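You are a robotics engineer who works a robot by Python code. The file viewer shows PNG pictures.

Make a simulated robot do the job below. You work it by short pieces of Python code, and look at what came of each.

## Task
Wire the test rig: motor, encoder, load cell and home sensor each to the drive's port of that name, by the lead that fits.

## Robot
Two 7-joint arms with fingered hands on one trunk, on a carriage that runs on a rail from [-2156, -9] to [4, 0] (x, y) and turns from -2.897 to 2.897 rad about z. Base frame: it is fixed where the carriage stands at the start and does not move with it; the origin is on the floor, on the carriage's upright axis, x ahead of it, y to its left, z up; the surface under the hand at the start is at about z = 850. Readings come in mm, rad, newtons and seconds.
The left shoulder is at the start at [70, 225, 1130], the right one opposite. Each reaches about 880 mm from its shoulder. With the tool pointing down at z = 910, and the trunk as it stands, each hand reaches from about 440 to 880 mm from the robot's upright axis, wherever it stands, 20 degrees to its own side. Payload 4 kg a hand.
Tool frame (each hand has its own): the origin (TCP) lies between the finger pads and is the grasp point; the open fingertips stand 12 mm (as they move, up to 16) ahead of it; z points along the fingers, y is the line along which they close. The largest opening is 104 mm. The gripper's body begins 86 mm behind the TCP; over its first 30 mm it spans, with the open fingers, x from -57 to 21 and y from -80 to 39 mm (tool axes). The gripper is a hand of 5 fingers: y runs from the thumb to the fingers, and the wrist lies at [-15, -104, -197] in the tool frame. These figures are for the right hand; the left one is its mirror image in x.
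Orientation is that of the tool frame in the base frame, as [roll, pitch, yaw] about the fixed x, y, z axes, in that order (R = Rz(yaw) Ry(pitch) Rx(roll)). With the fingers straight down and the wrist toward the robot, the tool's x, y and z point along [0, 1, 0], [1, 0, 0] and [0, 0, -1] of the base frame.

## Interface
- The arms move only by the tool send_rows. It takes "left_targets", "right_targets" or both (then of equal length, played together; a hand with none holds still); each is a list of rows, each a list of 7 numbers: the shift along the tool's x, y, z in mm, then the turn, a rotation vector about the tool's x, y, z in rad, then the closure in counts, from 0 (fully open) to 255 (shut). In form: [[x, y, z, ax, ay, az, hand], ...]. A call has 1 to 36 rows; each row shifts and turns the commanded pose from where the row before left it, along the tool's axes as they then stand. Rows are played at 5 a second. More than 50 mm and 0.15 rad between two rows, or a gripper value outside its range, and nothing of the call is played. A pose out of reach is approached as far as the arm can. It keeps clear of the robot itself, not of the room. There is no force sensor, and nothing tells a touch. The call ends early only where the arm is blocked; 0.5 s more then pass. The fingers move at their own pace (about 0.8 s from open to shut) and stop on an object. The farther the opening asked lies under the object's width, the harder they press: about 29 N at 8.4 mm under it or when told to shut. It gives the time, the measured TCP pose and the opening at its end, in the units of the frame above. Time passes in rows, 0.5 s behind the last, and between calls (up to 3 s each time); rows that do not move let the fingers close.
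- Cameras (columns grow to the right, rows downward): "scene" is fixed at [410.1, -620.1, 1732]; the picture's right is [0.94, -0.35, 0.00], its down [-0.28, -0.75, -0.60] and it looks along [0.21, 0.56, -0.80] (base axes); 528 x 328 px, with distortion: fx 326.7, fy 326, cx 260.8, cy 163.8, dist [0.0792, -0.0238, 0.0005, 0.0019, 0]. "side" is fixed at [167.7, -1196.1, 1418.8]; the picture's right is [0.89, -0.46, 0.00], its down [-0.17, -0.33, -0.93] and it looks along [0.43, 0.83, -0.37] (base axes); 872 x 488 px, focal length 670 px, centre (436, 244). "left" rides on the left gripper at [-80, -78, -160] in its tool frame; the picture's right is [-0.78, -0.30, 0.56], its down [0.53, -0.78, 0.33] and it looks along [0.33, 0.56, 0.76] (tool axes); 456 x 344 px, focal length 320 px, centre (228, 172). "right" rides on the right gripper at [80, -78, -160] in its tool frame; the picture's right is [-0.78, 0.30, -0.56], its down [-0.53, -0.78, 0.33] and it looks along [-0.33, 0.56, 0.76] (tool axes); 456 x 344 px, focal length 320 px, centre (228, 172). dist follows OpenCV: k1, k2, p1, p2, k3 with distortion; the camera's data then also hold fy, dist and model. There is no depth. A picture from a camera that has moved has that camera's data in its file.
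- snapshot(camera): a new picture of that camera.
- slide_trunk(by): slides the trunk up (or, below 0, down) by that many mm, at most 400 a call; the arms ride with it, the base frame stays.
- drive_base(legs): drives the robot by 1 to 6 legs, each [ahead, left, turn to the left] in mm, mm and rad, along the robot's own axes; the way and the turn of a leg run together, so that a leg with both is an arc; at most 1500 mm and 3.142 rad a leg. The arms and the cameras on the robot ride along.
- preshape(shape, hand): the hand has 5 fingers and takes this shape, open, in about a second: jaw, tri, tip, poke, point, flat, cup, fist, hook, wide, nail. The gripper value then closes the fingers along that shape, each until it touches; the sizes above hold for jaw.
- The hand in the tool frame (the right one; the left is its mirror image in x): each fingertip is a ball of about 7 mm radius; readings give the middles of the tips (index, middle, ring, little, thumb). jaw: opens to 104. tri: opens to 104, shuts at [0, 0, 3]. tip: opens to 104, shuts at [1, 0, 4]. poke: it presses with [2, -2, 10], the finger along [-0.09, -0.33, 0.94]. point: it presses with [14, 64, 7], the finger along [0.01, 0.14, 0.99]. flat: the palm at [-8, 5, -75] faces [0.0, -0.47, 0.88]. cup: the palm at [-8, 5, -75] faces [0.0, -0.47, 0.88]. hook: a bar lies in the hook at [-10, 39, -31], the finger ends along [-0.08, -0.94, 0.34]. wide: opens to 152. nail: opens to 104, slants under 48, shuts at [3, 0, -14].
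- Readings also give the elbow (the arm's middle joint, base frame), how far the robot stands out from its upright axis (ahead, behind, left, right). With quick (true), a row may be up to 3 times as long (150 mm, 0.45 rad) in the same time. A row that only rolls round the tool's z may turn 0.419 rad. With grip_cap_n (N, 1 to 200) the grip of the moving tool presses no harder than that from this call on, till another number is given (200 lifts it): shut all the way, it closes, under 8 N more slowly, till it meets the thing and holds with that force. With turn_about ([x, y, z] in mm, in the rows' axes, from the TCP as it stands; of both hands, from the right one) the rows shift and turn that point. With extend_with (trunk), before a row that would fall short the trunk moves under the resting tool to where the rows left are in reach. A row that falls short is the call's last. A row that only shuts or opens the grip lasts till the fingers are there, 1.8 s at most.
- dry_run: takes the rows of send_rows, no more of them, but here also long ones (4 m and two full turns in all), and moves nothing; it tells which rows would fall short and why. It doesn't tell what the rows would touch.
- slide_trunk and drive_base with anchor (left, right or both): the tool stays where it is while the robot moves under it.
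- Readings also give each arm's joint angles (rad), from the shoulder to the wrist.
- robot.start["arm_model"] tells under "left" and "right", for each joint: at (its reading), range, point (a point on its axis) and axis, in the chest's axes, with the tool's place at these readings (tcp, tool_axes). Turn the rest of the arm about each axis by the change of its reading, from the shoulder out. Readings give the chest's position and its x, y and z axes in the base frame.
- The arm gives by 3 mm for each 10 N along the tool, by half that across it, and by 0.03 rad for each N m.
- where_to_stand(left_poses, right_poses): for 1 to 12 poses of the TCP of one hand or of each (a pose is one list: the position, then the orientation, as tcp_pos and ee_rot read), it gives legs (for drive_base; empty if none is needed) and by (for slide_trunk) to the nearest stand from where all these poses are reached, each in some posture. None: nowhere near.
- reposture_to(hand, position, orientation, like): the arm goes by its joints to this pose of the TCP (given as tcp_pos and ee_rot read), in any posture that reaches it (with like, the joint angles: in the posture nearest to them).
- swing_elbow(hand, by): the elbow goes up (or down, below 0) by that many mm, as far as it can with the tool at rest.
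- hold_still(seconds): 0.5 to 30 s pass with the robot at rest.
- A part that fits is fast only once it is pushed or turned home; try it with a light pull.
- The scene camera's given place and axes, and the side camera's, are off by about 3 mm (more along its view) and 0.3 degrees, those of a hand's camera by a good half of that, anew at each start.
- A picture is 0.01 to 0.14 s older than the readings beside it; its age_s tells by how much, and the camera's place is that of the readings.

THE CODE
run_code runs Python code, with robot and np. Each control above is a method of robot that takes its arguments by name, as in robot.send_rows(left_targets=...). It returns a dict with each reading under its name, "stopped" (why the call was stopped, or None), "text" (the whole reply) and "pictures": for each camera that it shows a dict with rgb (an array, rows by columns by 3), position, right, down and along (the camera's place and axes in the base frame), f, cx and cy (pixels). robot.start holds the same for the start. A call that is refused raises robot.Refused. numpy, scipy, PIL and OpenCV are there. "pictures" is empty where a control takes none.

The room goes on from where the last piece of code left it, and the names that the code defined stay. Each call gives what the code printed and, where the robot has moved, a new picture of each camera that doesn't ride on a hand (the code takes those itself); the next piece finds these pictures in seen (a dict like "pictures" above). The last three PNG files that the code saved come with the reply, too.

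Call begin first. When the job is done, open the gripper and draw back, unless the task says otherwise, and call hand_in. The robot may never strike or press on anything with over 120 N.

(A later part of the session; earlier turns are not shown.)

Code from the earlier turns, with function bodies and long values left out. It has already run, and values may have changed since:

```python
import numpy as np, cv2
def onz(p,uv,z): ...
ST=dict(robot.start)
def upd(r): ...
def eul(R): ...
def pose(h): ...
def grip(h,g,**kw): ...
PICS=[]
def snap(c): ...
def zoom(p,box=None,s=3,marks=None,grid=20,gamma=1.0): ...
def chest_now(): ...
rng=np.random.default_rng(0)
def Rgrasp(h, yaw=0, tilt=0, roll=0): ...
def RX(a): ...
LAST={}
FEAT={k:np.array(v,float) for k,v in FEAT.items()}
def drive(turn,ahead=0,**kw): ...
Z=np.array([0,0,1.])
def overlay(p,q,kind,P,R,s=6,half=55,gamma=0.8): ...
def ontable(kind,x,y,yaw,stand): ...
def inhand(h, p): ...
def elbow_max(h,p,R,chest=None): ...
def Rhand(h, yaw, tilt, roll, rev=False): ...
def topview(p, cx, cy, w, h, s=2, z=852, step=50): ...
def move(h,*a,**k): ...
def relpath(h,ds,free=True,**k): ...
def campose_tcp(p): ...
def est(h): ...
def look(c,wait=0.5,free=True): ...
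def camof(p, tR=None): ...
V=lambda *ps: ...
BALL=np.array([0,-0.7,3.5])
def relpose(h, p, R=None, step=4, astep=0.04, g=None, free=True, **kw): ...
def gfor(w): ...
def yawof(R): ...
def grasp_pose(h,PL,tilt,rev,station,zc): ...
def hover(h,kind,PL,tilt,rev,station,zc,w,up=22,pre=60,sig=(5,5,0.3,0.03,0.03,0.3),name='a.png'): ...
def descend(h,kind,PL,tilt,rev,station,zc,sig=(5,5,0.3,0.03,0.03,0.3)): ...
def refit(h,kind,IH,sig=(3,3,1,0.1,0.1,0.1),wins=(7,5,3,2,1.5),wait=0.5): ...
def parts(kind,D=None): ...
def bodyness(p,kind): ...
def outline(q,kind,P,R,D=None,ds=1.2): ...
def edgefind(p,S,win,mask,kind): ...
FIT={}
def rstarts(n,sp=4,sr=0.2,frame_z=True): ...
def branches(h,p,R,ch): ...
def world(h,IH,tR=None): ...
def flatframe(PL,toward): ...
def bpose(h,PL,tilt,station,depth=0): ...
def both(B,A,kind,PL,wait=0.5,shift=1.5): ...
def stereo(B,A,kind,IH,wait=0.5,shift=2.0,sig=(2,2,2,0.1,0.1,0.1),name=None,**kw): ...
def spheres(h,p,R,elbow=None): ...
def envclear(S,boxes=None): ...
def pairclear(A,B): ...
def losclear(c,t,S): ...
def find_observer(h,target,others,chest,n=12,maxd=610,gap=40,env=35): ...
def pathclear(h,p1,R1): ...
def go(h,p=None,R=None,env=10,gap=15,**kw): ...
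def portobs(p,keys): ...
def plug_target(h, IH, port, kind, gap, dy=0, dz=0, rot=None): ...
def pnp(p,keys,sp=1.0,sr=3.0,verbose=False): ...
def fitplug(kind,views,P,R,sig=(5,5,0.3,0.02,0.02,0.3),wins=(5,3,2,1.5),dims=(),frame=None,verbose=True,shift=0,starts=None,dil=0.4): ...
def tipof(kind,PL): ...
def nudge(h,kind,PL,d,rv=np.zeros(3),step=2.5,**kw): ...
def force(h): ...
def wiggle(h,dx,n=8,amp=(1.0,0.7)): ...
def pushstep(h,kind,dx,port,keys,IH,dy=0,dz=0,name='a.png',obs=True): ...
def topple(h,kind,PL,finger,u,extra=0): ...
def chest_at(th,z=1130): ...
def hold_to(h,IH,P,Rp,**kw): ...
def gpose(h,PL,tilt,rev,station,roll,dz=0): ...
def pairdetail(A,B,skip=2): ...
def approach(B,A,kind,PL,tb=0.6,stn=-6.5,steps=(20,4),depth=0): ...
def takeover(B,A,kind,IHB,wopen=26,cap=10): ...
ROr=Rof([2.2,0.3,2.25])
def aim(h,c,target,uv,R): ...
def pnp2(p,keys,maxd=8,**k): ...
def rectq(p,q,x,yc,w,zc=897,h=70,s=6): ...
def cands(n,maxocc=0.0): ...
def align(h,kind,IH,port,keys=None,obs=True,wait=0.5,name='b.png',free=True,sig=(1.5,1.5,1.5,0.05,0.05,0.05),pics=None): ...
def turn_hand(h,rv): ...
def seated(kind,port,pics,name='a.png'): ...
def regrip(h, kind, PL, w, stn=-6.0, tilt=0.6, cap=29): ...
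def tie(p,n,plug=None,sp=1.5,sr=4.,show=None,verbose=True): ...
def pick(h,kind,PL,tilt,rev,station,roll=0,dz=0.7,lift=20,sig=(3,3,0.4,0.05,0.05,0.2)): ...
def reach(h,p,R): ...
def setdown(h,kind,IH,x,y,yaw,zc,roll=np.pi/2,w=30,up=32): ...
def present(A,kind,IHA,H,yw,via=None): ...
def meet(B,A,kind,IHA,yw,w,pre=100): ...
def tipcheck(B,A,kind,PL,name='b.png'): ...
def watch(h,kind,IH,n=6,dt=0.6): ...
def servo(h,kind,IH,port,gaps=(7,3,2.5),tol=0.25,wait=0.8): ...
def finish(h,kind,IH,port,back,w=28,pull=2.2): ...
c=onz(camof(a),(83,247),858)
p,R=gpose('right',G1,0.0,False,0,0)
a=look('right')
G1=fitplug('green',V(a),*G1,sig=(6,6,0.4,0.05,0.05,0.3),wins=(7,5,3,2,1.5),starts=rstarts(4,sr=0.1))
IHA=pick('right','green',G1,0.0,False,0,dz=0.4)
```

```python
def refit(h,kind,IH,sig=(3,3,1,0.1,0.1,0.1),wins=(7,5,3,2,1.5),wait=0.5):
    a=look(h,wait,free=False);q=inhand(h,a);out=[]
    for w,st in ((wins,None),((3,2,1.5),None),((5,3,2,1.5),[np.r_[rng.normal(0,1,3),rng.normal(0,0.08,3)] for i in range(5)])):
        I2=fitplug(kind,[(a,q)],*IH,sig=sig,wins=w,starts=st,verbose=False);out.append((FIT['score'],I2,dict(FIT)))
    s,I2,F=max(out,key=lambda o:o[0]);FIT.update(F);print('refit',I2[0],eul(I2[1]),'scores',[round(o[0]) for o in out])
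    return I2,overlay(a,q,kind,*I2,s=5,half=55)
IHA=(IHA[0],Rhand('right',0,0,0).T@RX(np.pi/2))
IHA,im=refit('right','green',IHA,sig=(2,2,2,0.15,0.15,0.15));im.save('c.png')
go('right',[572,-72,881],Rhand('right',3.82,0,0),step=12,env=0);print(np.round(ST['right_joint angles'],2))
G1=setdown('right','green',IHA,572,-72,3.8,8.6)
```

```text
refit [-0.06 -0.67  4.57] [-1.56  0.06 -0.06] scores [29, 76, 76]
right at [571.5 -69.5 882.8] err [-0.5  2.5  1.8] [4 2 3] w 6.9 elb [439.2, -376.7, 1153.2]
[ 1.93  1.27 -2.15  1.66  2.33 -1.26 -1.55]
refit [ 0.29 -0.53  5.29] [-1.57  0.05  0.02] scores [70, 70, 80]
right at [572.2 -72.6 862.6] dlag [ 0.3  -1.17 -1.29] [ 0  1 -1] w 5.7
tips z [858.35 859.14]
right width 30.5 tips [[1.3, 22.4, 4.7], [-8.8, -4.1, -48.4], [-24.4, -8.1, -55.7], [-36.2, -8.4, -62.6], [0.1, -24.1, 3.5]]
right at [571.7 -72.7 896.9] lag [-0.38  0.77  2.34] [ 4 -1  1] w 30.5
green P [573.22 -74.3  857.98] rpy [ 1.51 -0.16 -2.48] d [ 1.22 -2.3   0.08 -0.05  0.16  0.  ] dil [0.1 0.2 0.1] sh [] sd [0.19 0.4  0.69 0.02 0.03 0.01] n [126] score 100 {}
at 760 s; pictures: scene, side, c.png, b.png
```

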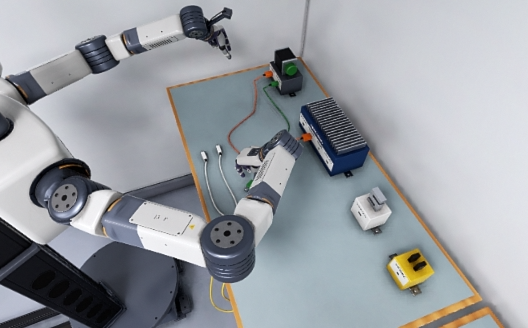

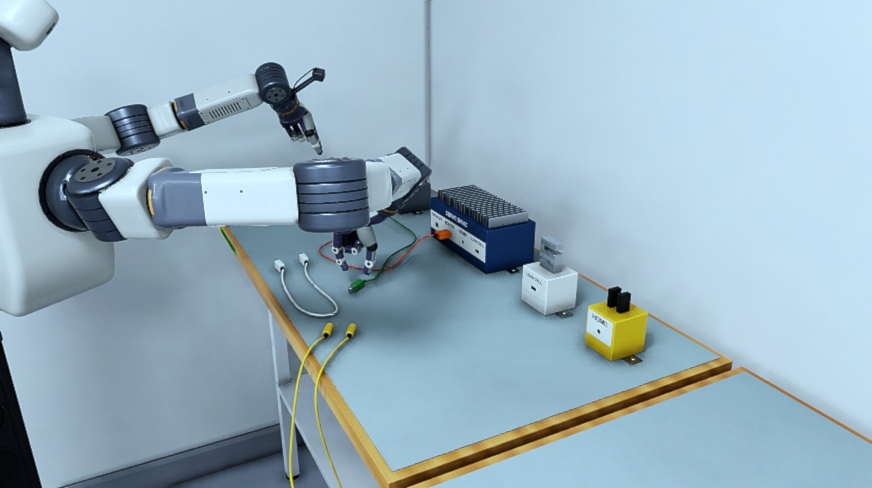

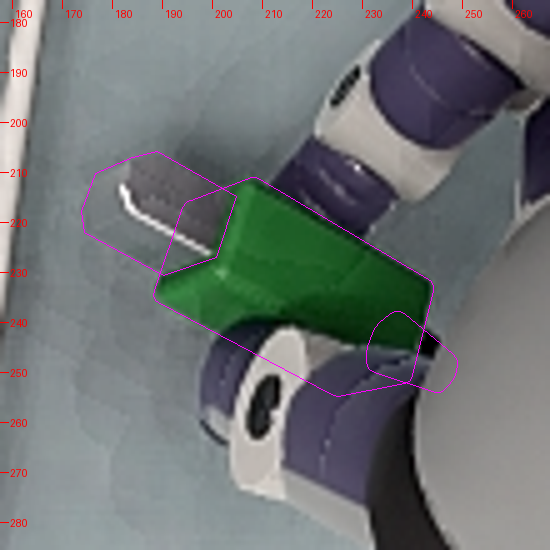

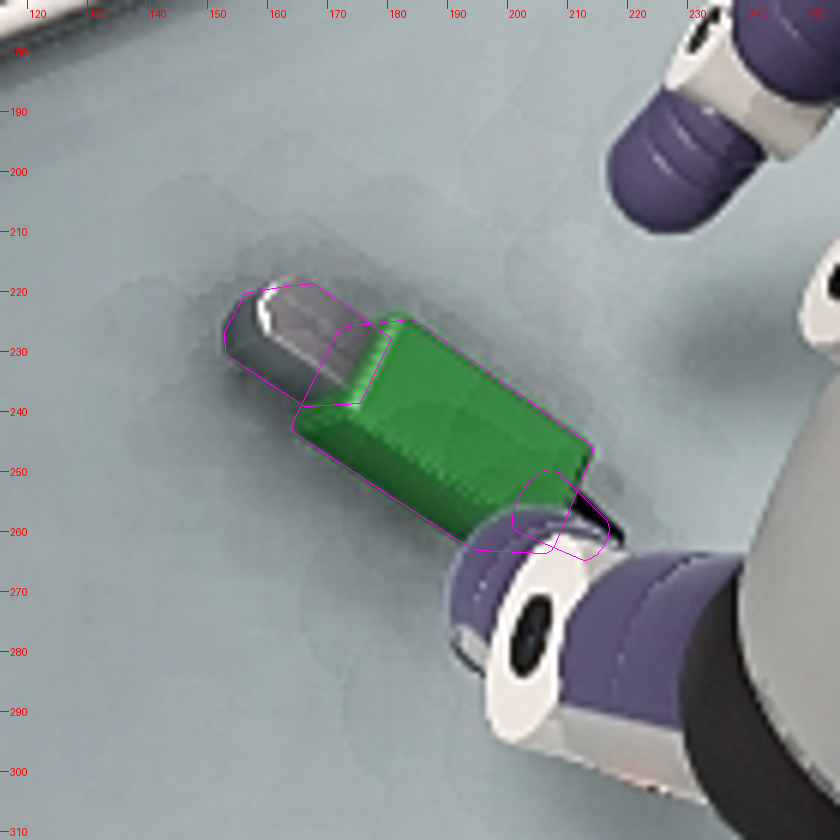

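```python
move('right',[575,-75,975],step=20)
go('right',[590,-90,980],Rgrasp('right',2.3,0.1))
G1=ontable('green',G1[0][0],G1[0][1],yawof(G1[1]),True)
p,R=gpose('right',G1,0.43,True,6.5,0)
go('right',p+Z*100,R);print(np.round(ST['right_joint angles'],2))
go('right',p+Z*30,R,step=15);print(np.round(ST['right_joint angles'],2),ST['right_elbow'])
a=look('right');G1=fitplug('green',V(a),*G1,sig=(6,6,0.6,0.1,0.1,0.3),wins=(7,5,3,2,1.5),starts=rstarts(4,sr=0.1))
overlay(a,camof(a),'green',*G1,half=70).save('b.png')
IHA=pick('right','green',G1,0.43,True,6.5,dz=0.4)
```

```text
right at [572.9 -73.3 974.3] err [-2.1  1.7 -0.7] [3 1 1] w 30.5 elb [430.5, -378.8, 1167.9]
right at [591.8 -90.4 978.8] err [ 1.8 -0.4 -1.2] [ 4  1 -1] w 30.5 elb [355.3, -447.4, 1120.5]
right at [567.2 -80.5 961.4] err [-0.18 -0.74  0.32] [-7 -7 -1] w 30.5 elb [435.1, -374.2, 1156.9]
[ 1.92  1.29 -1.93  2.42  0.94 -1.84  2.64]
right at [567.4 -78.4 893.1] err [0.02 1.36 2.02] [-5  2 -3] w 30.5 elb [443.2, -368.5, 1140.3]
[ 1.86  1.25 -2.09  2.4   0.79 -1.74  2.76] [443.2, -368.5, 1140.3]
green P [573.25 -72.55 857.89] rpy [ 1.59  0.02 -2.55] d [ 0.02  1.75 -0.01 -0.   -0.02 -0.07] dil [-0.   0.1  0.1] sh [] sd [0.24 0.24 0.58 0.04 0.04 0.02] n [113] score 81 {}
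right at [566.1 -78.7 878. ] dlag [-0.95 -1.1  -1.36] [ 0 -1  3] w 30.5
green P [573.34 -72.23 857.86] rpy [ 1.56  0.03 -2.53] d [ 0.1   0.32 -0.02  0.03  0.01  0.02] dil [-0.   0.   0.3] sh [] sd [0.15 0.17 0.39 0.02 0.03 0.01] n [163] score 115 {}
right at [567.4 -78.2 862.1] dlag [ 0.17 -0.82 -2.18] [7 7 6] w 30.5
green P [573.21 -72.76 857.87] rpy [ 1.54 -0.   -2.55] d [-0.14 -0.53  0.01  0.    0.03 -0.02] dil [ 0.2 -0.1  0.1] sh [] sd [0.16 0.17 0.39 0.03 0.03 0.01] n [161] score 125 {}
right at [566.7 -79.2 862.8] dlag [-0.3  -1.42  1.34] [ 4 -1  5] w 35.2
green P [573.44 -72.15 857.86] rpy [ 1.53 -0.01 -2.55] d [ 0.23  0.6  -0.02 -0.    0.01 -0.  ] dil [ 0.1 -0.1  0.1] sh [] sd [0.15 0.16 0.39 0.03 0.02 0.01] n [164] score 130 {}
ball in plug [ 7.22  0.77 -0.66] tips z [859.57 859.88]
right width 26.6 tips [[-0.3, 18.9, 4.1], [-9.5, -3.9, -47.2], [-24.5, -7.4, -56.9], [-37.1, -8.7, -62.0], [0.7, -21.5, 2.5]]
right at [566.8 -78.3 880.6] lag [-0.96  0.36  0.14] [2 6 4] w 6.2
refit [ 5.77 -0.44  6.78] [-1.53  0.5  -3.14] scores [95, 88, 88]
held [573.32 -73.36 877.88] [ 1.61 -0.07 -2.55] w 6.2 ball in plug [6.63 0.12 0.25]
at 777 s; pictures: scene, side, b.png, a.png
```

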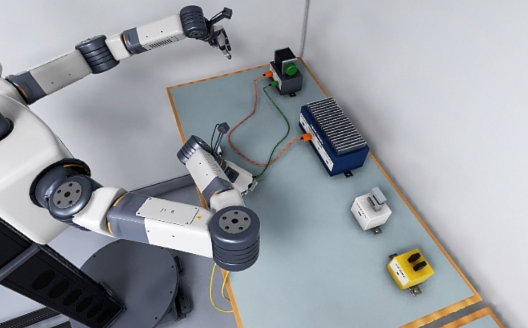

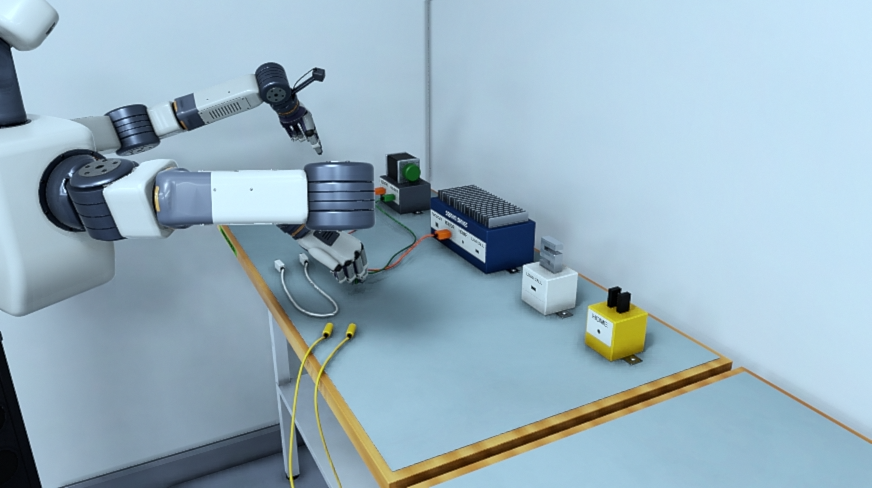

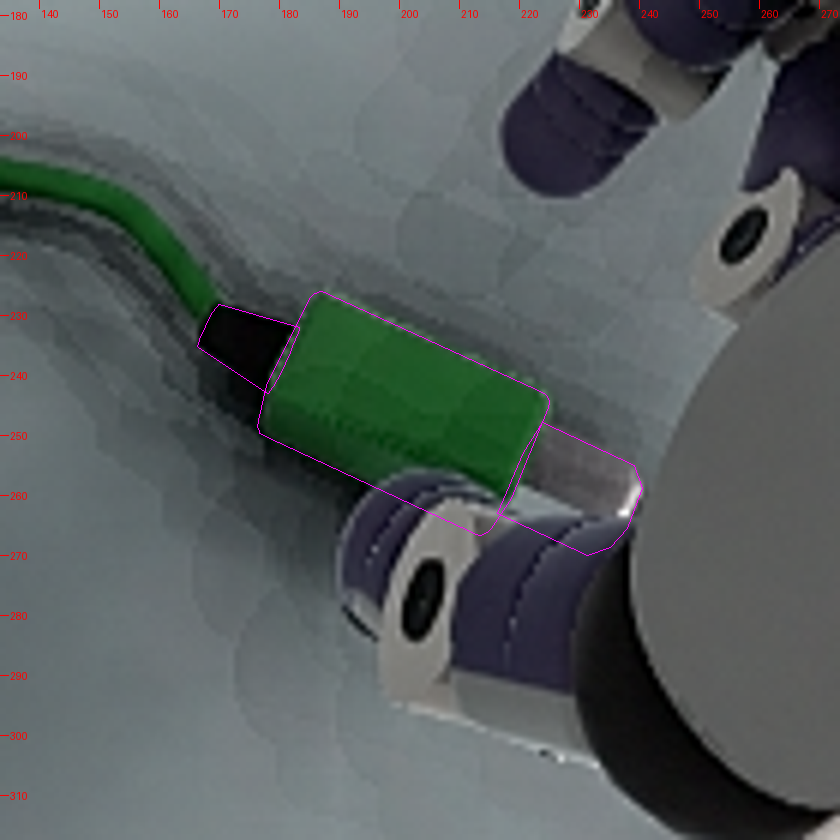

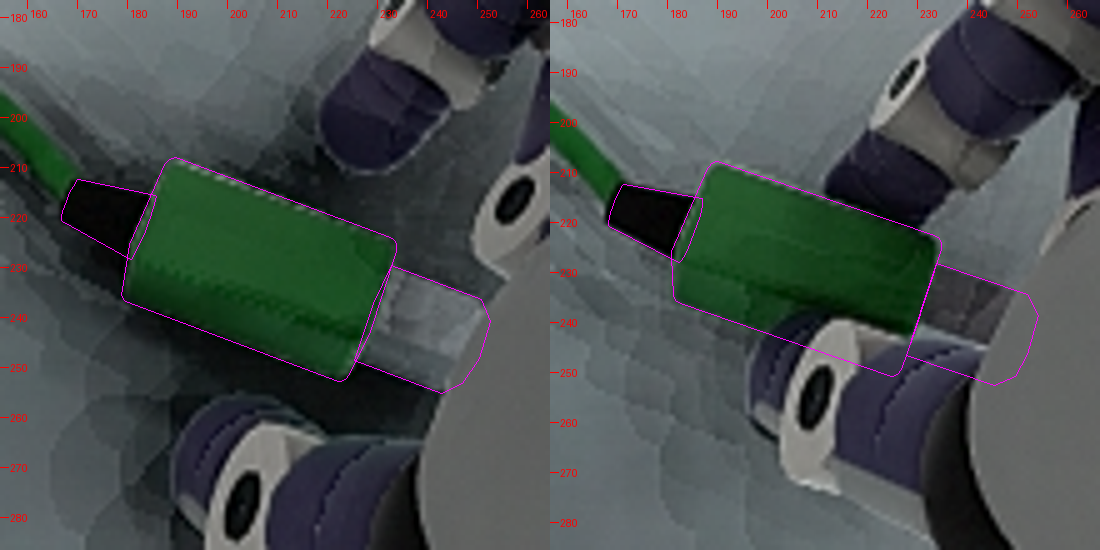

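```python
_grip0=grip
def grip(h,g,**kw):
    r=_grip0(h,g,**kw)
    if g==255:
        for i in range(4):
            w0=ST[h+'_width'];upd(robot.hold_still(seconds=0.5))
            if abs(ST[h+'_width']-w0)<1.5 and ST[h+'_width']<21: break
        print(' settled',ST[h+'_width'])
    return r
go('right',[600,-40,935],Rhand('right',-2.0,0.43,-0.15,True),step=15,env=0)
IHA=present('right','green',IHA,[625,70,975],-1.25)
PL=meet('left','right','green',IHA,-1.25,30)
```

```text
right at [599.5 -38.9 936.8] err [-0.5  1.1  1.8] [-2  4  2] w 5.3 elb [408.3, -403.4, 1148.1]
right at [630.5  58.2 977.3] err [ 0.34 -5.01 -0.29] [ 2 -4 -4] w 5.3 elb [491.3, -274.6, 1178.0]
[ 1.82  0.94 -1.82  1.39  2.   -1.36  0.89]
refit [ 5.63 -0.52  6.88] [-1.54  0.52 -3.11] scores [94, 93, 95]
ball in plug [6.57 0.11 0.01] w 5.3
[625.21  64.82 974.11] [ 0.89 -0.09 -1.21]
[(3, 0, 12.1), (3, 2, 12.3), (1, 2, 12.3), (2, 0, 12.3), (1, 3, 14.3), (2, 1, 24.0)]
left at [ 541.4  104.9 1021.4] err [ 2.12 -1.98 -1.3 ] [ 3  0 -2] w 34.5 elb [179.6, 439.4, 1001.0]
[ 1.19  0.24 -1.52  1.96 -0.41 -1.05  1.95]
left at [582.9  88.4 995.2] err [-1.05  0.54 -1.66] [ 2  1 -1] w 34.5 elb [193.0, 411.8, 989.3]
green P [624.96  67.24 972.37] rpy [ 0.88 -0.04 -1.26] d [-0.25  2.43 -1.75  0.04  0.02 -0.05] dil [-0.2 -0.3 -0.2 -0.2 -0.1  0.1] sh [2.5 2.1] sd [0.77 0.19 0.26 0.01 0.03 0.01] n [100, 118] score 164 {}
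ball in plug frame [-30.01  -3.37  38.61]
at 787 s; pictures: scene, side, b.png, a.png
```

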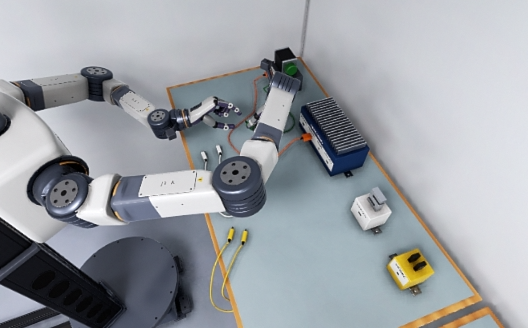

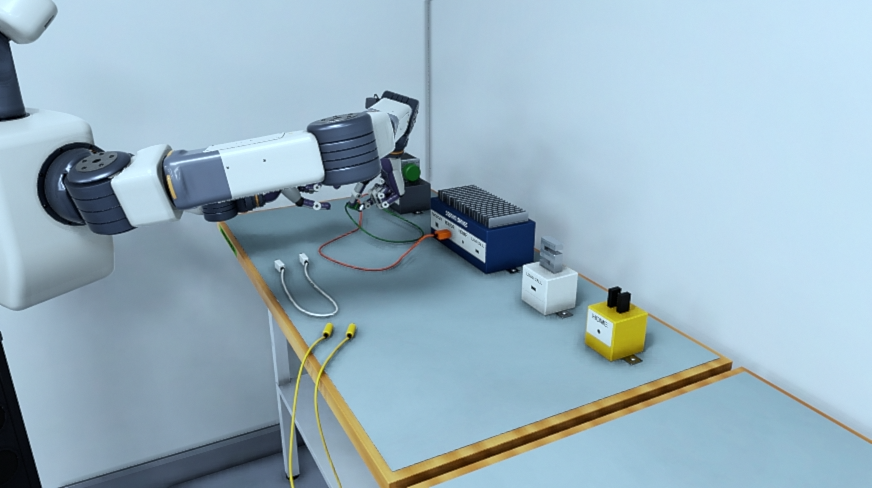

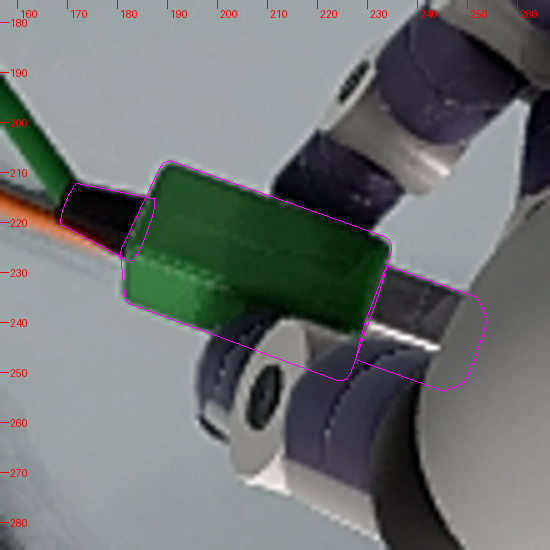

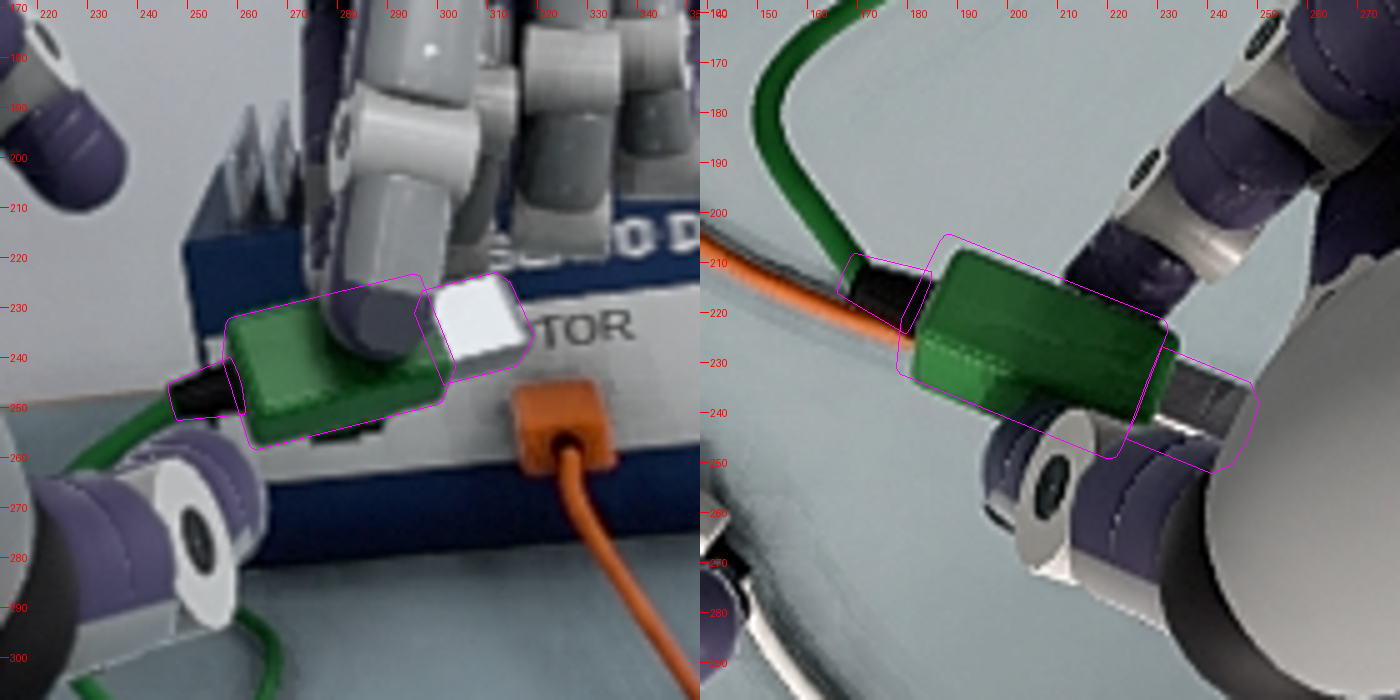

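```python
PL,IHB=approach('left','right','green',PL,depth=0.3)
tipcheck('left','right','green',PL,'b.png')
bp=IHB[1].T@(BALL-IHB[0]);assert abs(bp[0]+6.5)<1.5 and np.abs(bp[1:]).max()<1.5 and FIT['score']>120,bp
IHB=takeover('left','right','green',IHB)
```

```text
left at [605.   82.7 984.1] dlag [-0.27  0.4  -0.15] [-6 -2  2] w 34.5
green P [624.79  66.54 971.71] rpy [ 0.87 -0.04 -1.27] d [-0.17 -0.7  -0.66 -0.    0.01 -0.  ] dil [-0.  -0.2 -0.1 -0.2 -0.1  0.1] sh [1.7 1.5] sd [0.76 0.15 0.24 0.01 0.03 0.01] n [118, 111] score 171 {}
ball in plug frame [-19.01   0.89  16.18]
left at [617.8  77.4 975.6] dlag [ 0.12  1.66 -0.02] [-1 -6  6] w 34.5
green P [624.38  65.92 971.65] rpy [ 0.87 -0.01 -1.21] d [-0.41 -0.62 -0.06  0.02  0.01  0.06] dil [-0.2 -0.1 -0.1 -0.   0.1  0. ] sh [1.7 1.4] sd [0.76 0.14 0.24 0.01 0.03 0.01] n [134, 67] score 144 {}
ball in plug frame [-9.71  0.72  1.91]
left at [618.9  73.4 974.6] dlag [-1.06  0.06  0.88] [-1  4 -1] w 34.5
green P [624.51  65.96 971.37] rpy [ 0.86 -0.02 -1.22] d [ 0.14  0.05 -0.28 -0.01  0.01 -0.01] dil [-0.6 -0.4 -0.1  0.2  0.  -0. ] sh [1.2 1.5] sd [0.74 0.16 0.23 0.02 0.04 0.01] n [143, 54] score 146 {}
ball in plug frame [-6.72  0.09  0.37]
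left width 10.2 tips [[-1.2, 10.6, 4.1], [9.7, -3.3, -52.1], [24.9, -6.6, -58.9], [36.0, -7.7, -65.9], [-1.1, -14.5, 3.1]]
 settled 10.2
right width 27.8 tips [[0.0, 21.8, 3.9], [-9.6, -2.5, -49.3], [-25.3, -7.4, -55.9], [-37.2, -7.2, -63.6], [0.3, -23.1, 2.5]]
right at [ 661.3   51.3 1007.1] lag [ 0.22 -2.42 -1.77] [ 1 -4 -3] w 27.7
green P [-5.4  -2.23  7.2 ] rpy [ 3.14 -0.58  3.12] d [-0.03 -1.45 -0.36 -0.   -0.01 -0.02] dil [ 0.2 -0.2 -0.2 -0.3  0.2 -0. ] sh [1.7 1.4] sd [0.36 0.42 0.96 0.03 0.01 0.02] n [124, 63] score 143 {}
ball in plug [-6.52  1.65  0.15] plug vs nominal [-0.02 -0.02  0.02] w 9.9
at 800 s; pictures: scene, side, b.png, a.png
```

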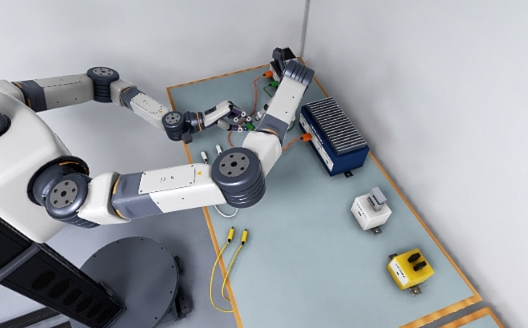

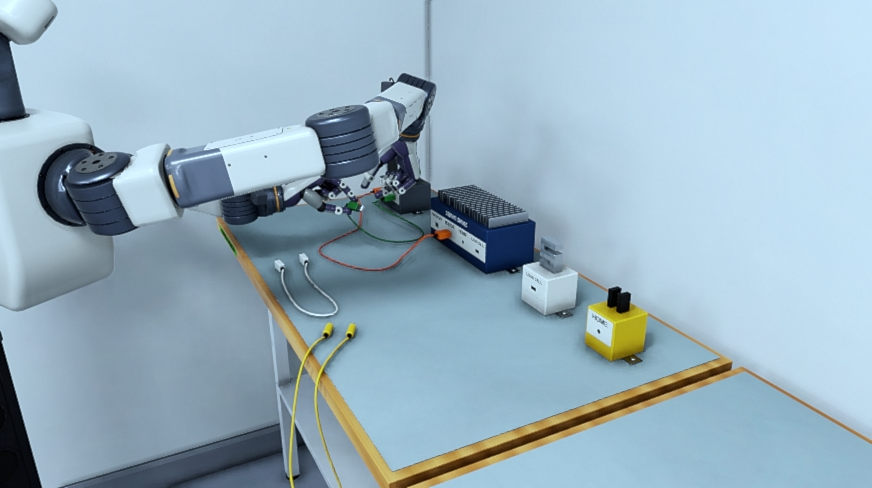

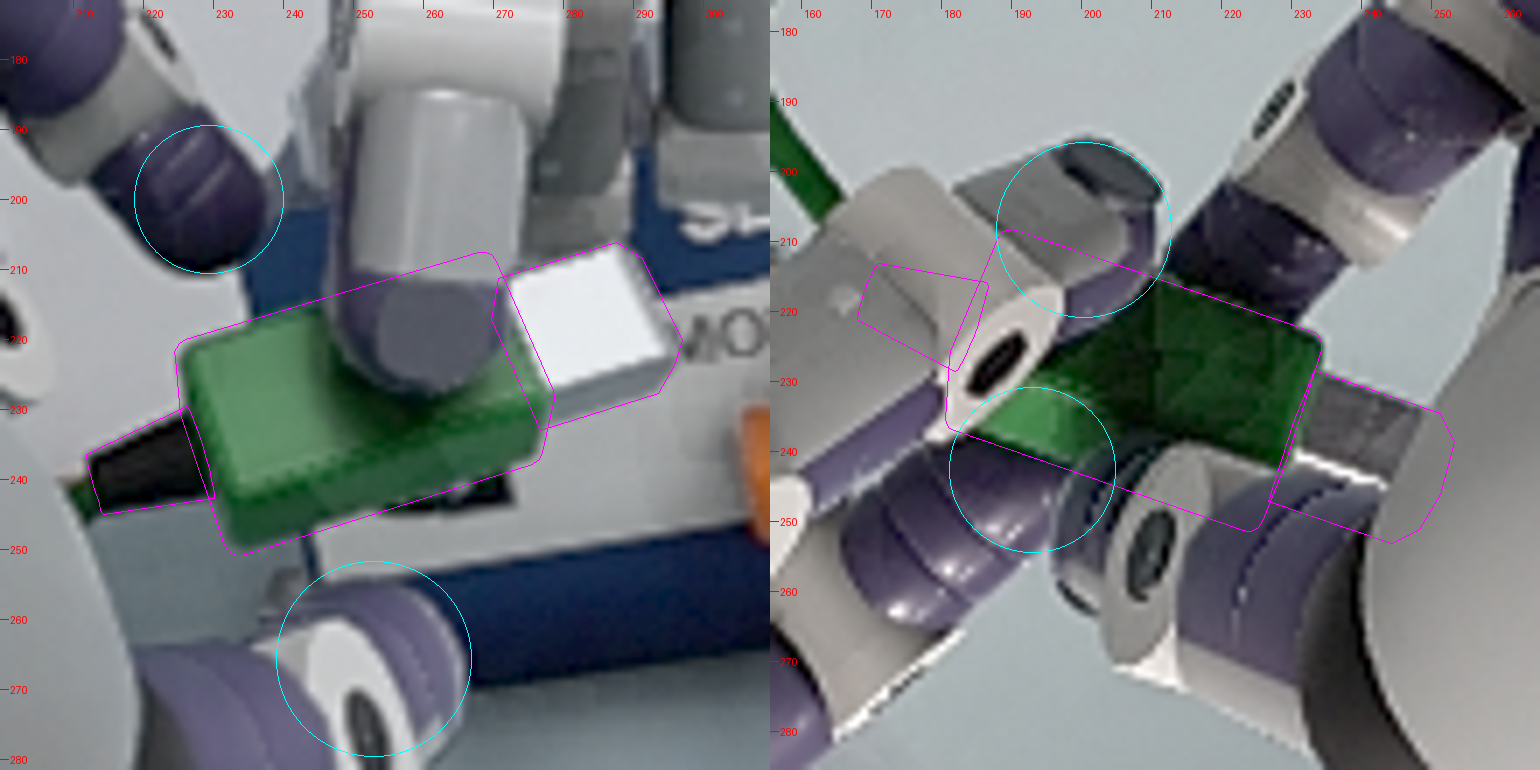

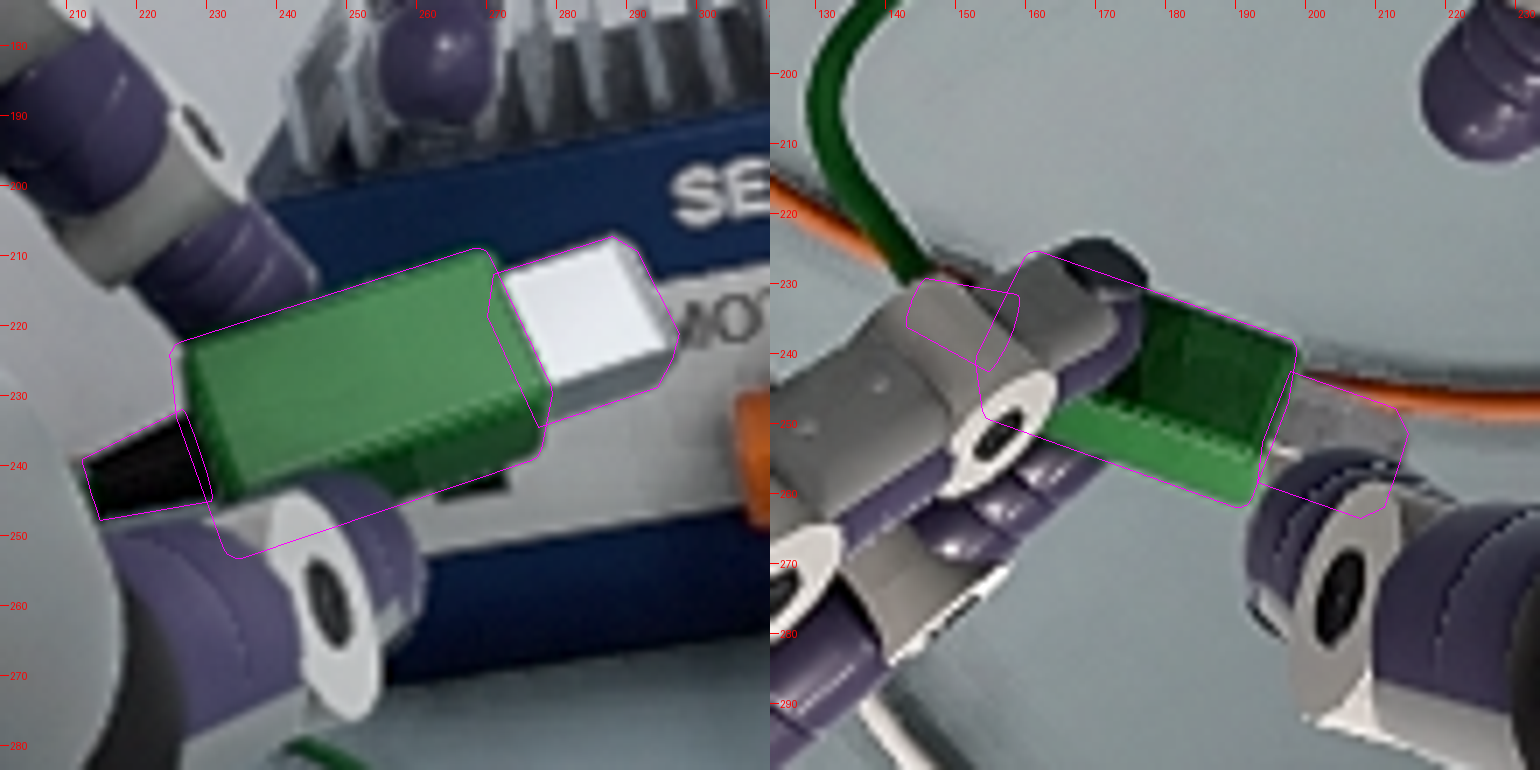

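```python
move('right',d=[10,-70,30],step=20)
go('right',[690,-160,1040],Rhand('right',-1.4,0.3,0.1,True))
go('right',[720,-200,1030],ROr);print(np.round(ST['right_joint angles'],2))
go('left',[660,120,950],Rgrasp('left',-0.6,0.6,0.2),step=20);print(np.round(ST['left_joint angles'],2))
for th in (0.5,0.3,0.1,-0.2): print(th,np.round(elbow_max('left',*pose('left'),chest_at(th))))
drive(-0.2-ST['robot x, y, heading'][2],anchor='both');print(np.round(ST['left_joint angles'],2))
IHB,im=refit('left','green',IHB,sig=(1,1,1,.05,.1,.05));zoom(PICS[-1],s=2).save('b.png')
topview(snap('scene'),640,150,700,500,s=1.6).save('a.png')
```

```text
right at [ 670.4  -16.8 1039.1] err [-0.68 -0.52  0.23] [ 4  1 -3] w 27.7 elb [479.6, -295.4, 1191.7]
right at [ 693.1 -160.6 1039.1] err [ 3.1 -0.6 -0.9] [-3  4  8] w 27.5 elb [347.6, -451.6, 1124.2]
right at [ 719.  -200.1 1029.8] err [-1.  -0.1 -0.2] [ 1  1 -4] w 27.5 elb [259.6, -458.7, 997.7]
[ 2.48  2.09 -2.28  1.88  2.04 -0.32 -1.09]
left at [663.3 122.3 951.5] err [3.3 2.3 1.5] [ 2 -3 -1] w 12.0 elb [267.0, 318.4, 1068.9]
[ 1.39 -0.22 -1.48  1.22  0.37 -1.36  2.08]
0.5 [326. 556.]
0.3 [355. 513.]
0.1 [374. 467.]
-0.2 [390. 397.]
base [1.9, -1.4, 0.462] chest [-0.5, -0.3, 1128.2] L [661.6, 123.4, 952.3] [281.6, 329.9, 1066.8] R [720.1, -197.6, 1030.6] [264.6, -474.8, 1015.1]
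[ 1.38 -0.1  -1.48  1.32  0.36 -1.43  2.12]
refit [-5.4  -1.68  7.58] [ 3.12 -0.63  3.14] scores [117, 117, 117]
at 810 s; pictures: scene, side, b.png, a.png
```

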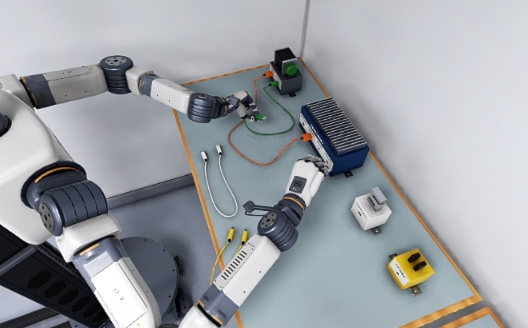

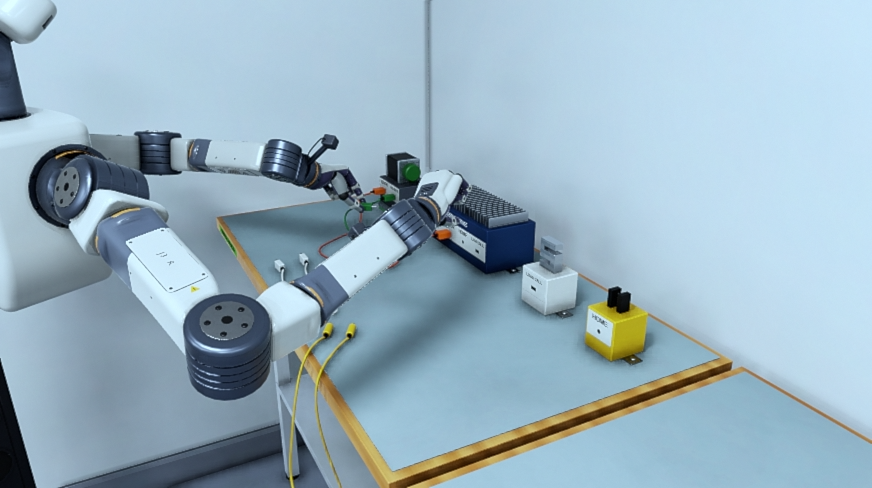

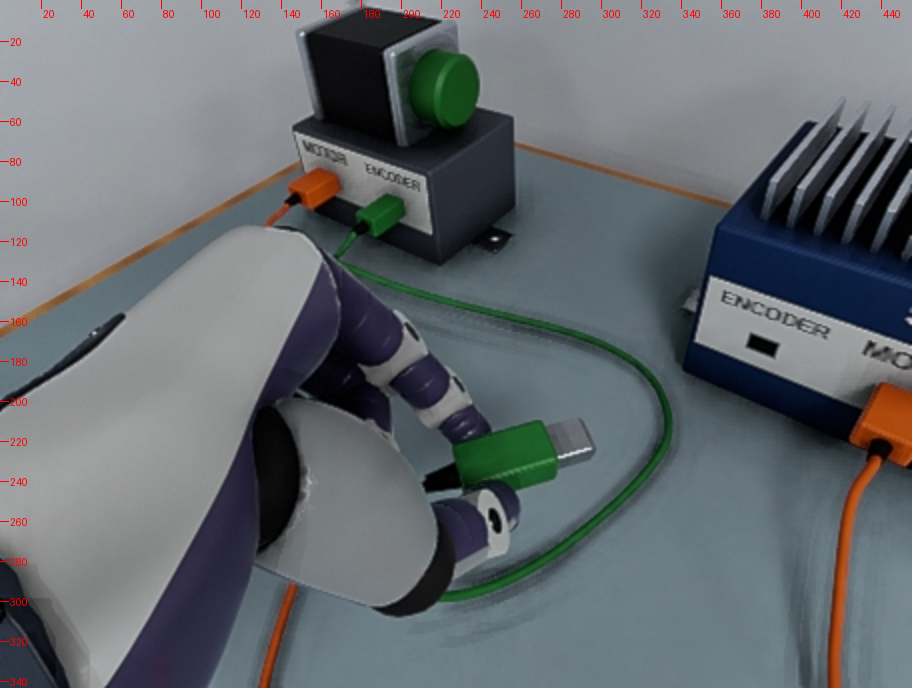

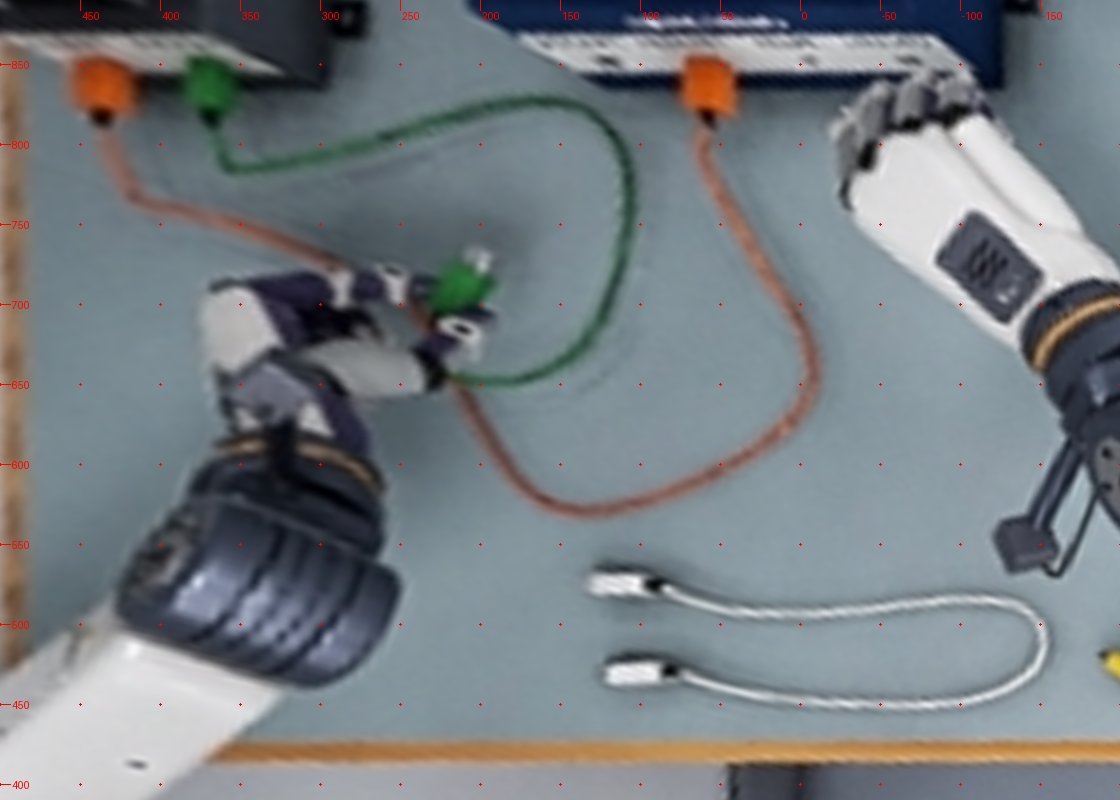

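```python
print(LAST['r']['text'][:100])
drive(-0.2-ST['robot x, y, heading'][2],anchor='left');print(np.round(ST['left_joint angles'],2),np.round(ST['right_joint angles'],2))
go('left',[600,70,935],Rgrasp('left',-0.9,0.6,0.1),step=15)
go('left',[610,-25,915],Rgrasp('left',-1.2,0.6,0.0),step=12);print(np.round(ST['left_joint angles'],2))
IHB,im=refit('left','green',IHB,sig=(1,1,1,.05,.1,.05));zoom(PICS[-1],s=2).save('b.png')
topview(snap('scene'),640,150,700,500,s=1.6).save('a.png')
```

```text
t: 808.2
left_tcp_pos: [663.3, 122.3, 951.5]
left_ee_rot: [2.897, 0.587, 2.403]
left_width: 12.0
lef
base [-1.1, -0.4, -0.175] chest [-0.2, 0.9, 1126.8] L [659.5, 137.2, 952.1] [387.5, 398.1, 1065.8] R [458.1, -588.1, 1030.7] [-75.0, -537.2, 1015.3]
[ 1.3   0.83 -1.38  1.99  0.38 -1.76  2.33] [ 2.64  1.96 -2.51  1.86  2.1  -0.24 -1.12]
left at [600.1  69.  934.3] err [ 0.1 -1.  -0.7] [ 3 -3 -2] w 9.9 elb [376.6, 409.2, 1058.2]
left at [609.8 -25.5 915.7] err [-0.2 -0.5  0.7] [-1  3  2] w 10.9 elb [401.0, 368.1, 1044.4]
[ 1.25  0.71 -1.37  1.98  0.56 -1.32  2.07]
refit [-4.85 -2.85  8.3 ] [ 3.09 -0.67 -3.03] scores [114, 59, 114]
at 821 s; pictures: scene, side, b.png, a.png
```

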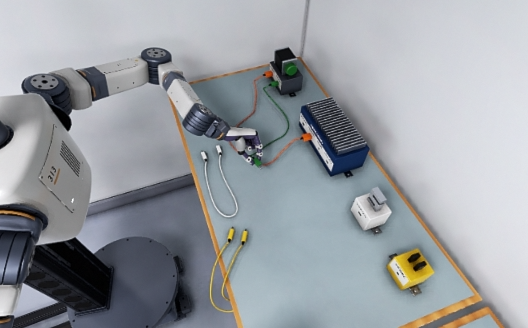

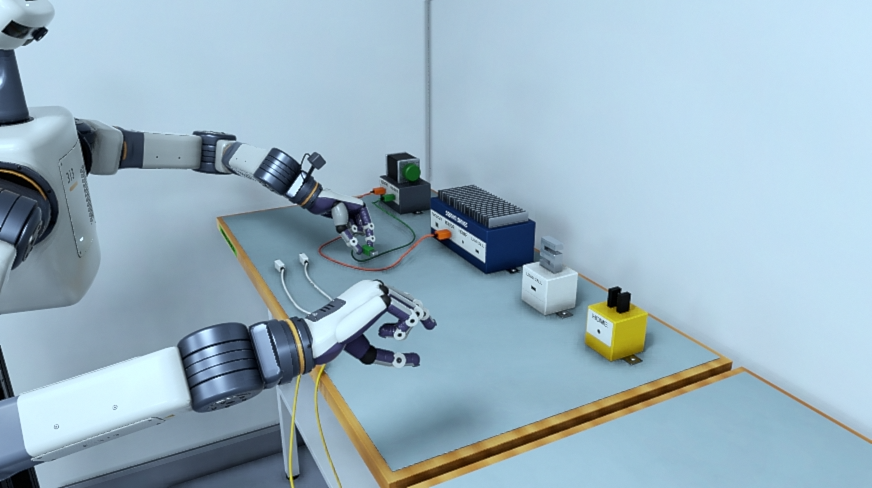

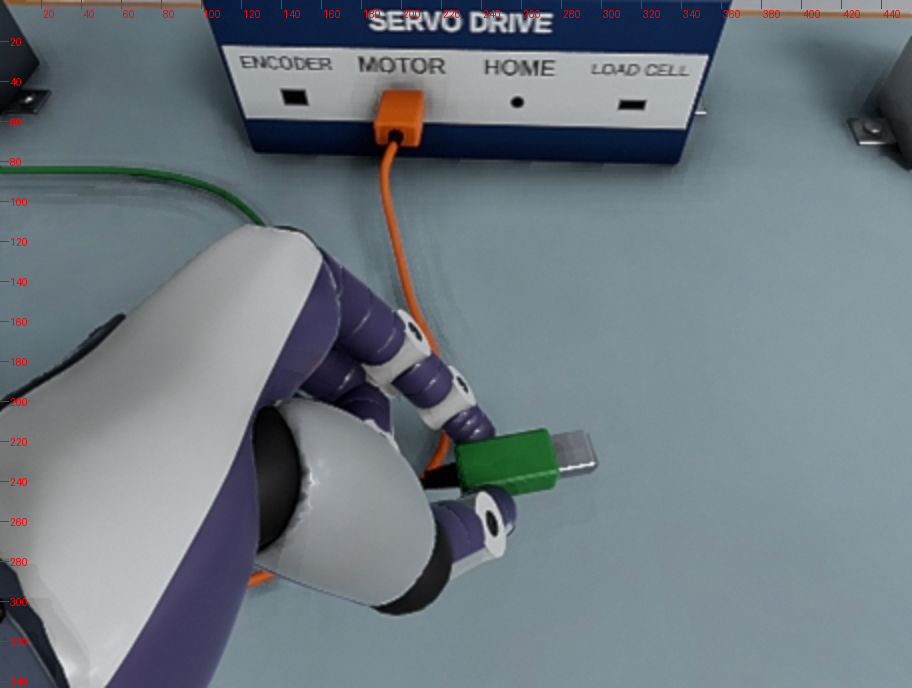

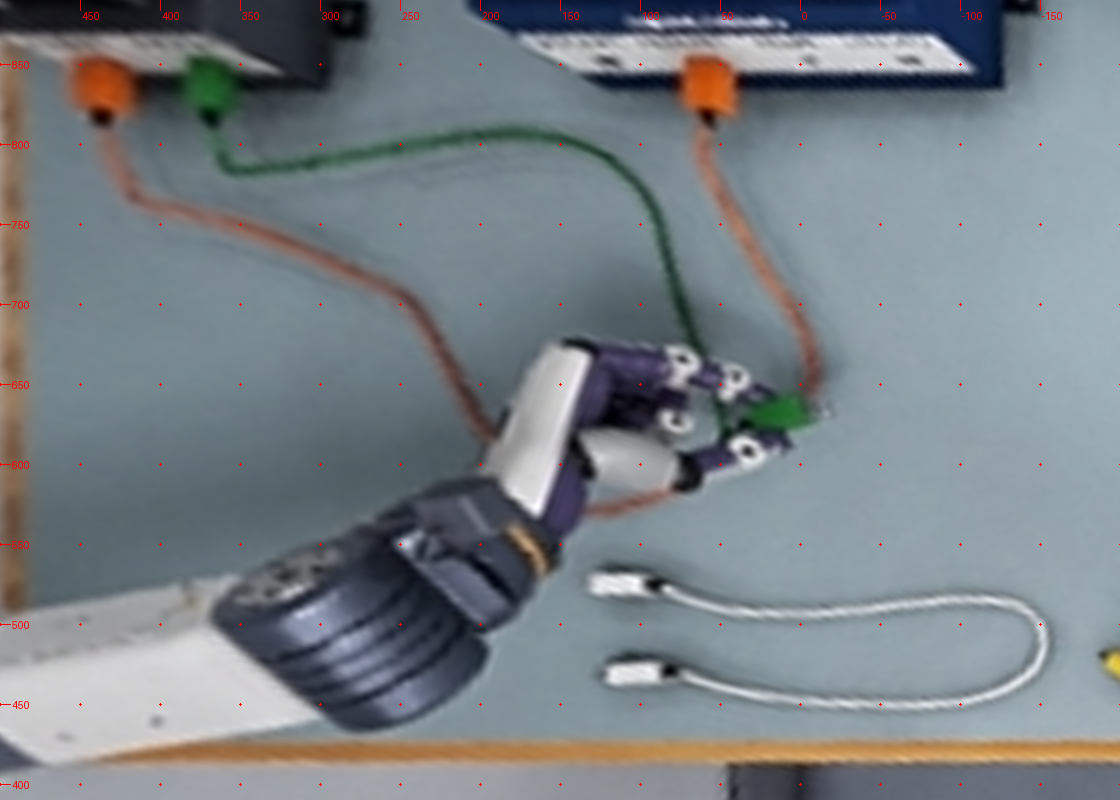

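```python
go('left',[530,-20,930],Rgrasp('left',-1.2,0.55,0.0),step=12)
go('left',[620,60,915],Rgrasp('left',-0.6,0.6,0.0),step=15)
IHB,im=refit('left','green',IHB,sig=(1,1,1,.05,.1,.1))
pI,RIl=plug_target('left',IHB,FEAT['d_enc'],'green',22)
go('left',pI+[-30,0,15],RIl,step=15);go('left',pI,RIl,step=10);print(np.round(ST['left_joint angles'],2),ST['left_elbow'])
grip('left',255,grip_cap_n=29)
topview(snap('scene'),640,150,700,500,s=1.6).save('a.png')
SL=spheres('left',*pose('left'),ST['left_elbow'])
for c in ([590,-150,945],[590,-170,950],[580,-140,950]):
    pO,RO2=aim('right',np.array(c,float),FEAT['d_enc'],(95,130),ROr);S=spheres('right',pO,RO2)
    print(c,pO,eul(RO2),'env',round(envclear(S)),'pair',round(pairclear(S,SL)),'d',round(elbow_max('right',pO,RO2)[1]),'low',round((S[:,2]-S[:,3]).min()))
    branches('right',pO,RO2,chest_now())
```

```text
left at [529.  -19.2 929.7] err [-1.   0.8 -0.3] [-5  1  3] w 11.3 elb [399.8, 369.2, 1052.8]
left at [621.1  60.7 915.2] err [1.1 0.7 0.2] [ 5  1 -1] w 11.3 elb [403.7, 359.2, 1044.5]
refit [-5.24 -1.88  8.64] [ 3.12 -0.65  3.11] scores [115, 115, 115]
left at [740.5  86.2 910.6] err [ 0.92 -0.69  2.  ] [-8  1  0] w 12.1 elb [434.2, 252.3, 1044.4]
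left at [769.   86.9 890.9] err [-0.58  0.01 -2.7 ] [ 4 -2 -1] w 12.1 elb [436.5, 233.6, 1042.2]
[ 1.3   0.31 -1.36  1.13  0.39 -1.8   2.62] [436.5, 233.6, 1042.2]
left width 9.4 tips [[-1.5, 10.3, 4.7], [8.3, -2.6, -57.6], [24.9, -4.1, -65.5], [36.6, -5.6, -69.7], [0.3, -14.0, 2.4]]
 settled 9.1
[590, -150, 945] [775.47 -92.32 930.81] [2.24 0.29 2.34] env 33 pair 47 d 611 low 908
    1 (0.29, array([ 0.88, -0.11, -0.12,  0.9 , -1.79,  0.81,  1.6 ]), array([ 302.79, -242.29,  925.2 ]))
    1 (0.61, array([ 1.07,  0.21, -0.96,  0.9 , -0.83,  0.42,  1.43]), array([ 313.02, -340.57,  973.51]))
    -1 (0.33, array([ 0.88, -0.07, -0.21,  0.9 ,  1.44, -0.76, -1.53]), array([ 302.75, -255.78,  926.18]))
    -1 (0.49, array([ 0.95,  0.09, -0.58,  0.9 ,  1.8 , -0.58, -1.54]), array([ 305.67, -303.14,  941.66]))
    -1 (0.39, array([ 1.1 ,  0.23, -1.05,  0.9 ,  2.47, -0.39, -1.8 ]), array([ 315.4, -347.5,  983.3]))
[590, -170, 950] [ 772.88 -105.01  933.98] [2.25 0.28 2.38] env 35 pair 57 d 615 low 911
    1 (0.64, array([ 1.1 ,  0.24, -1.01,  0.88, -0.72,  0.48,  1.38]), array([ 314.77, -350.92,  984.8 ]))
    1 (0.7, array([ 1.29,  0.3 , -1.49,  0.88,  0.12,  0.42,  0.93]), array([ 326.74, -370.94, 1037.4 ]))
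    1 (0.7, array([ 1.36,  0.3 , -1.66,  0.88,  0.41,  0.44,  0.76]), array([ 331.46, -371.66, 1056.55]))
    -1 (0.24, array([ 0.9 , -0.16,  0.05,  0.87,  1.24, -0.94, -1.58]), array([ 308.36, -231.08,  932.87]))
    -1 (0.22, array([ 0.9 , -0.19,  0.11,  0.87,  1.19, -0.97, -1.59]), array([ 309.05, -223.93,  934.11]))
    -1 (0.52, array([ 1.08,  0.23, -0.96,  0.87,  2.35, -0.5 , -1.73]), array([ 313.74, -347.23,  979.79]))
    -1 (0.06, array([ 1.19,  0.28, -1.24,  0.88,  2.81, -0.43, -1.96]), array([ 320.12, -363.8 , 1009.11]))
    -1 (0.43, array([ 1.47,  0.28, -1.92,  0.88, -2.32, -0.51, -2.58]), array([ 338.97, -366.46, 1085.69]))
[580, -140, 950] [767.58 -90.2  933.85] [2.25 0.29 2.3 ] env 43 pair 37 d 596 low 911
    1 (0.62, array([ 1.02,  0.22, -0.9 ,  1.02, -1.12,  0.36,  1.67]), array([ 304.15, -344.46,  960.52]))
    1 (0.71, array([ 1.19,  0.31, -1.31,  1.02, -0.24,  0.23,  1.12]), array([ 316.35, -372.25, 1009.46]))
    1 (0.72, array([ 1.27,  0.32, -1.47,  1.02,  0.23,  0.23,  0.78]), array([ 321.62, -377.16, 1030.41]))
    -1 (0.26, array([ 0.82, -0.14, -0.1 ,  1.02,  1.21, -0.79, -1.44]), array([ 292.62, -232.48,  911.81]))
    -1 (0.48, array([ 0.89,  0.08, -0.53,  1.02,  1.59, -0.56, -1.37]), array([ 295.89, -299.9 ,  926.62]))
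    -1 (0.05, array([ 1.29,  0.32, -1.5 ,  1.02, -2.81, -0.23, -2.43]), array([ 322.77, -377.93, 1035.23]))
at 831 s; pictures: scene, side, a.png
```

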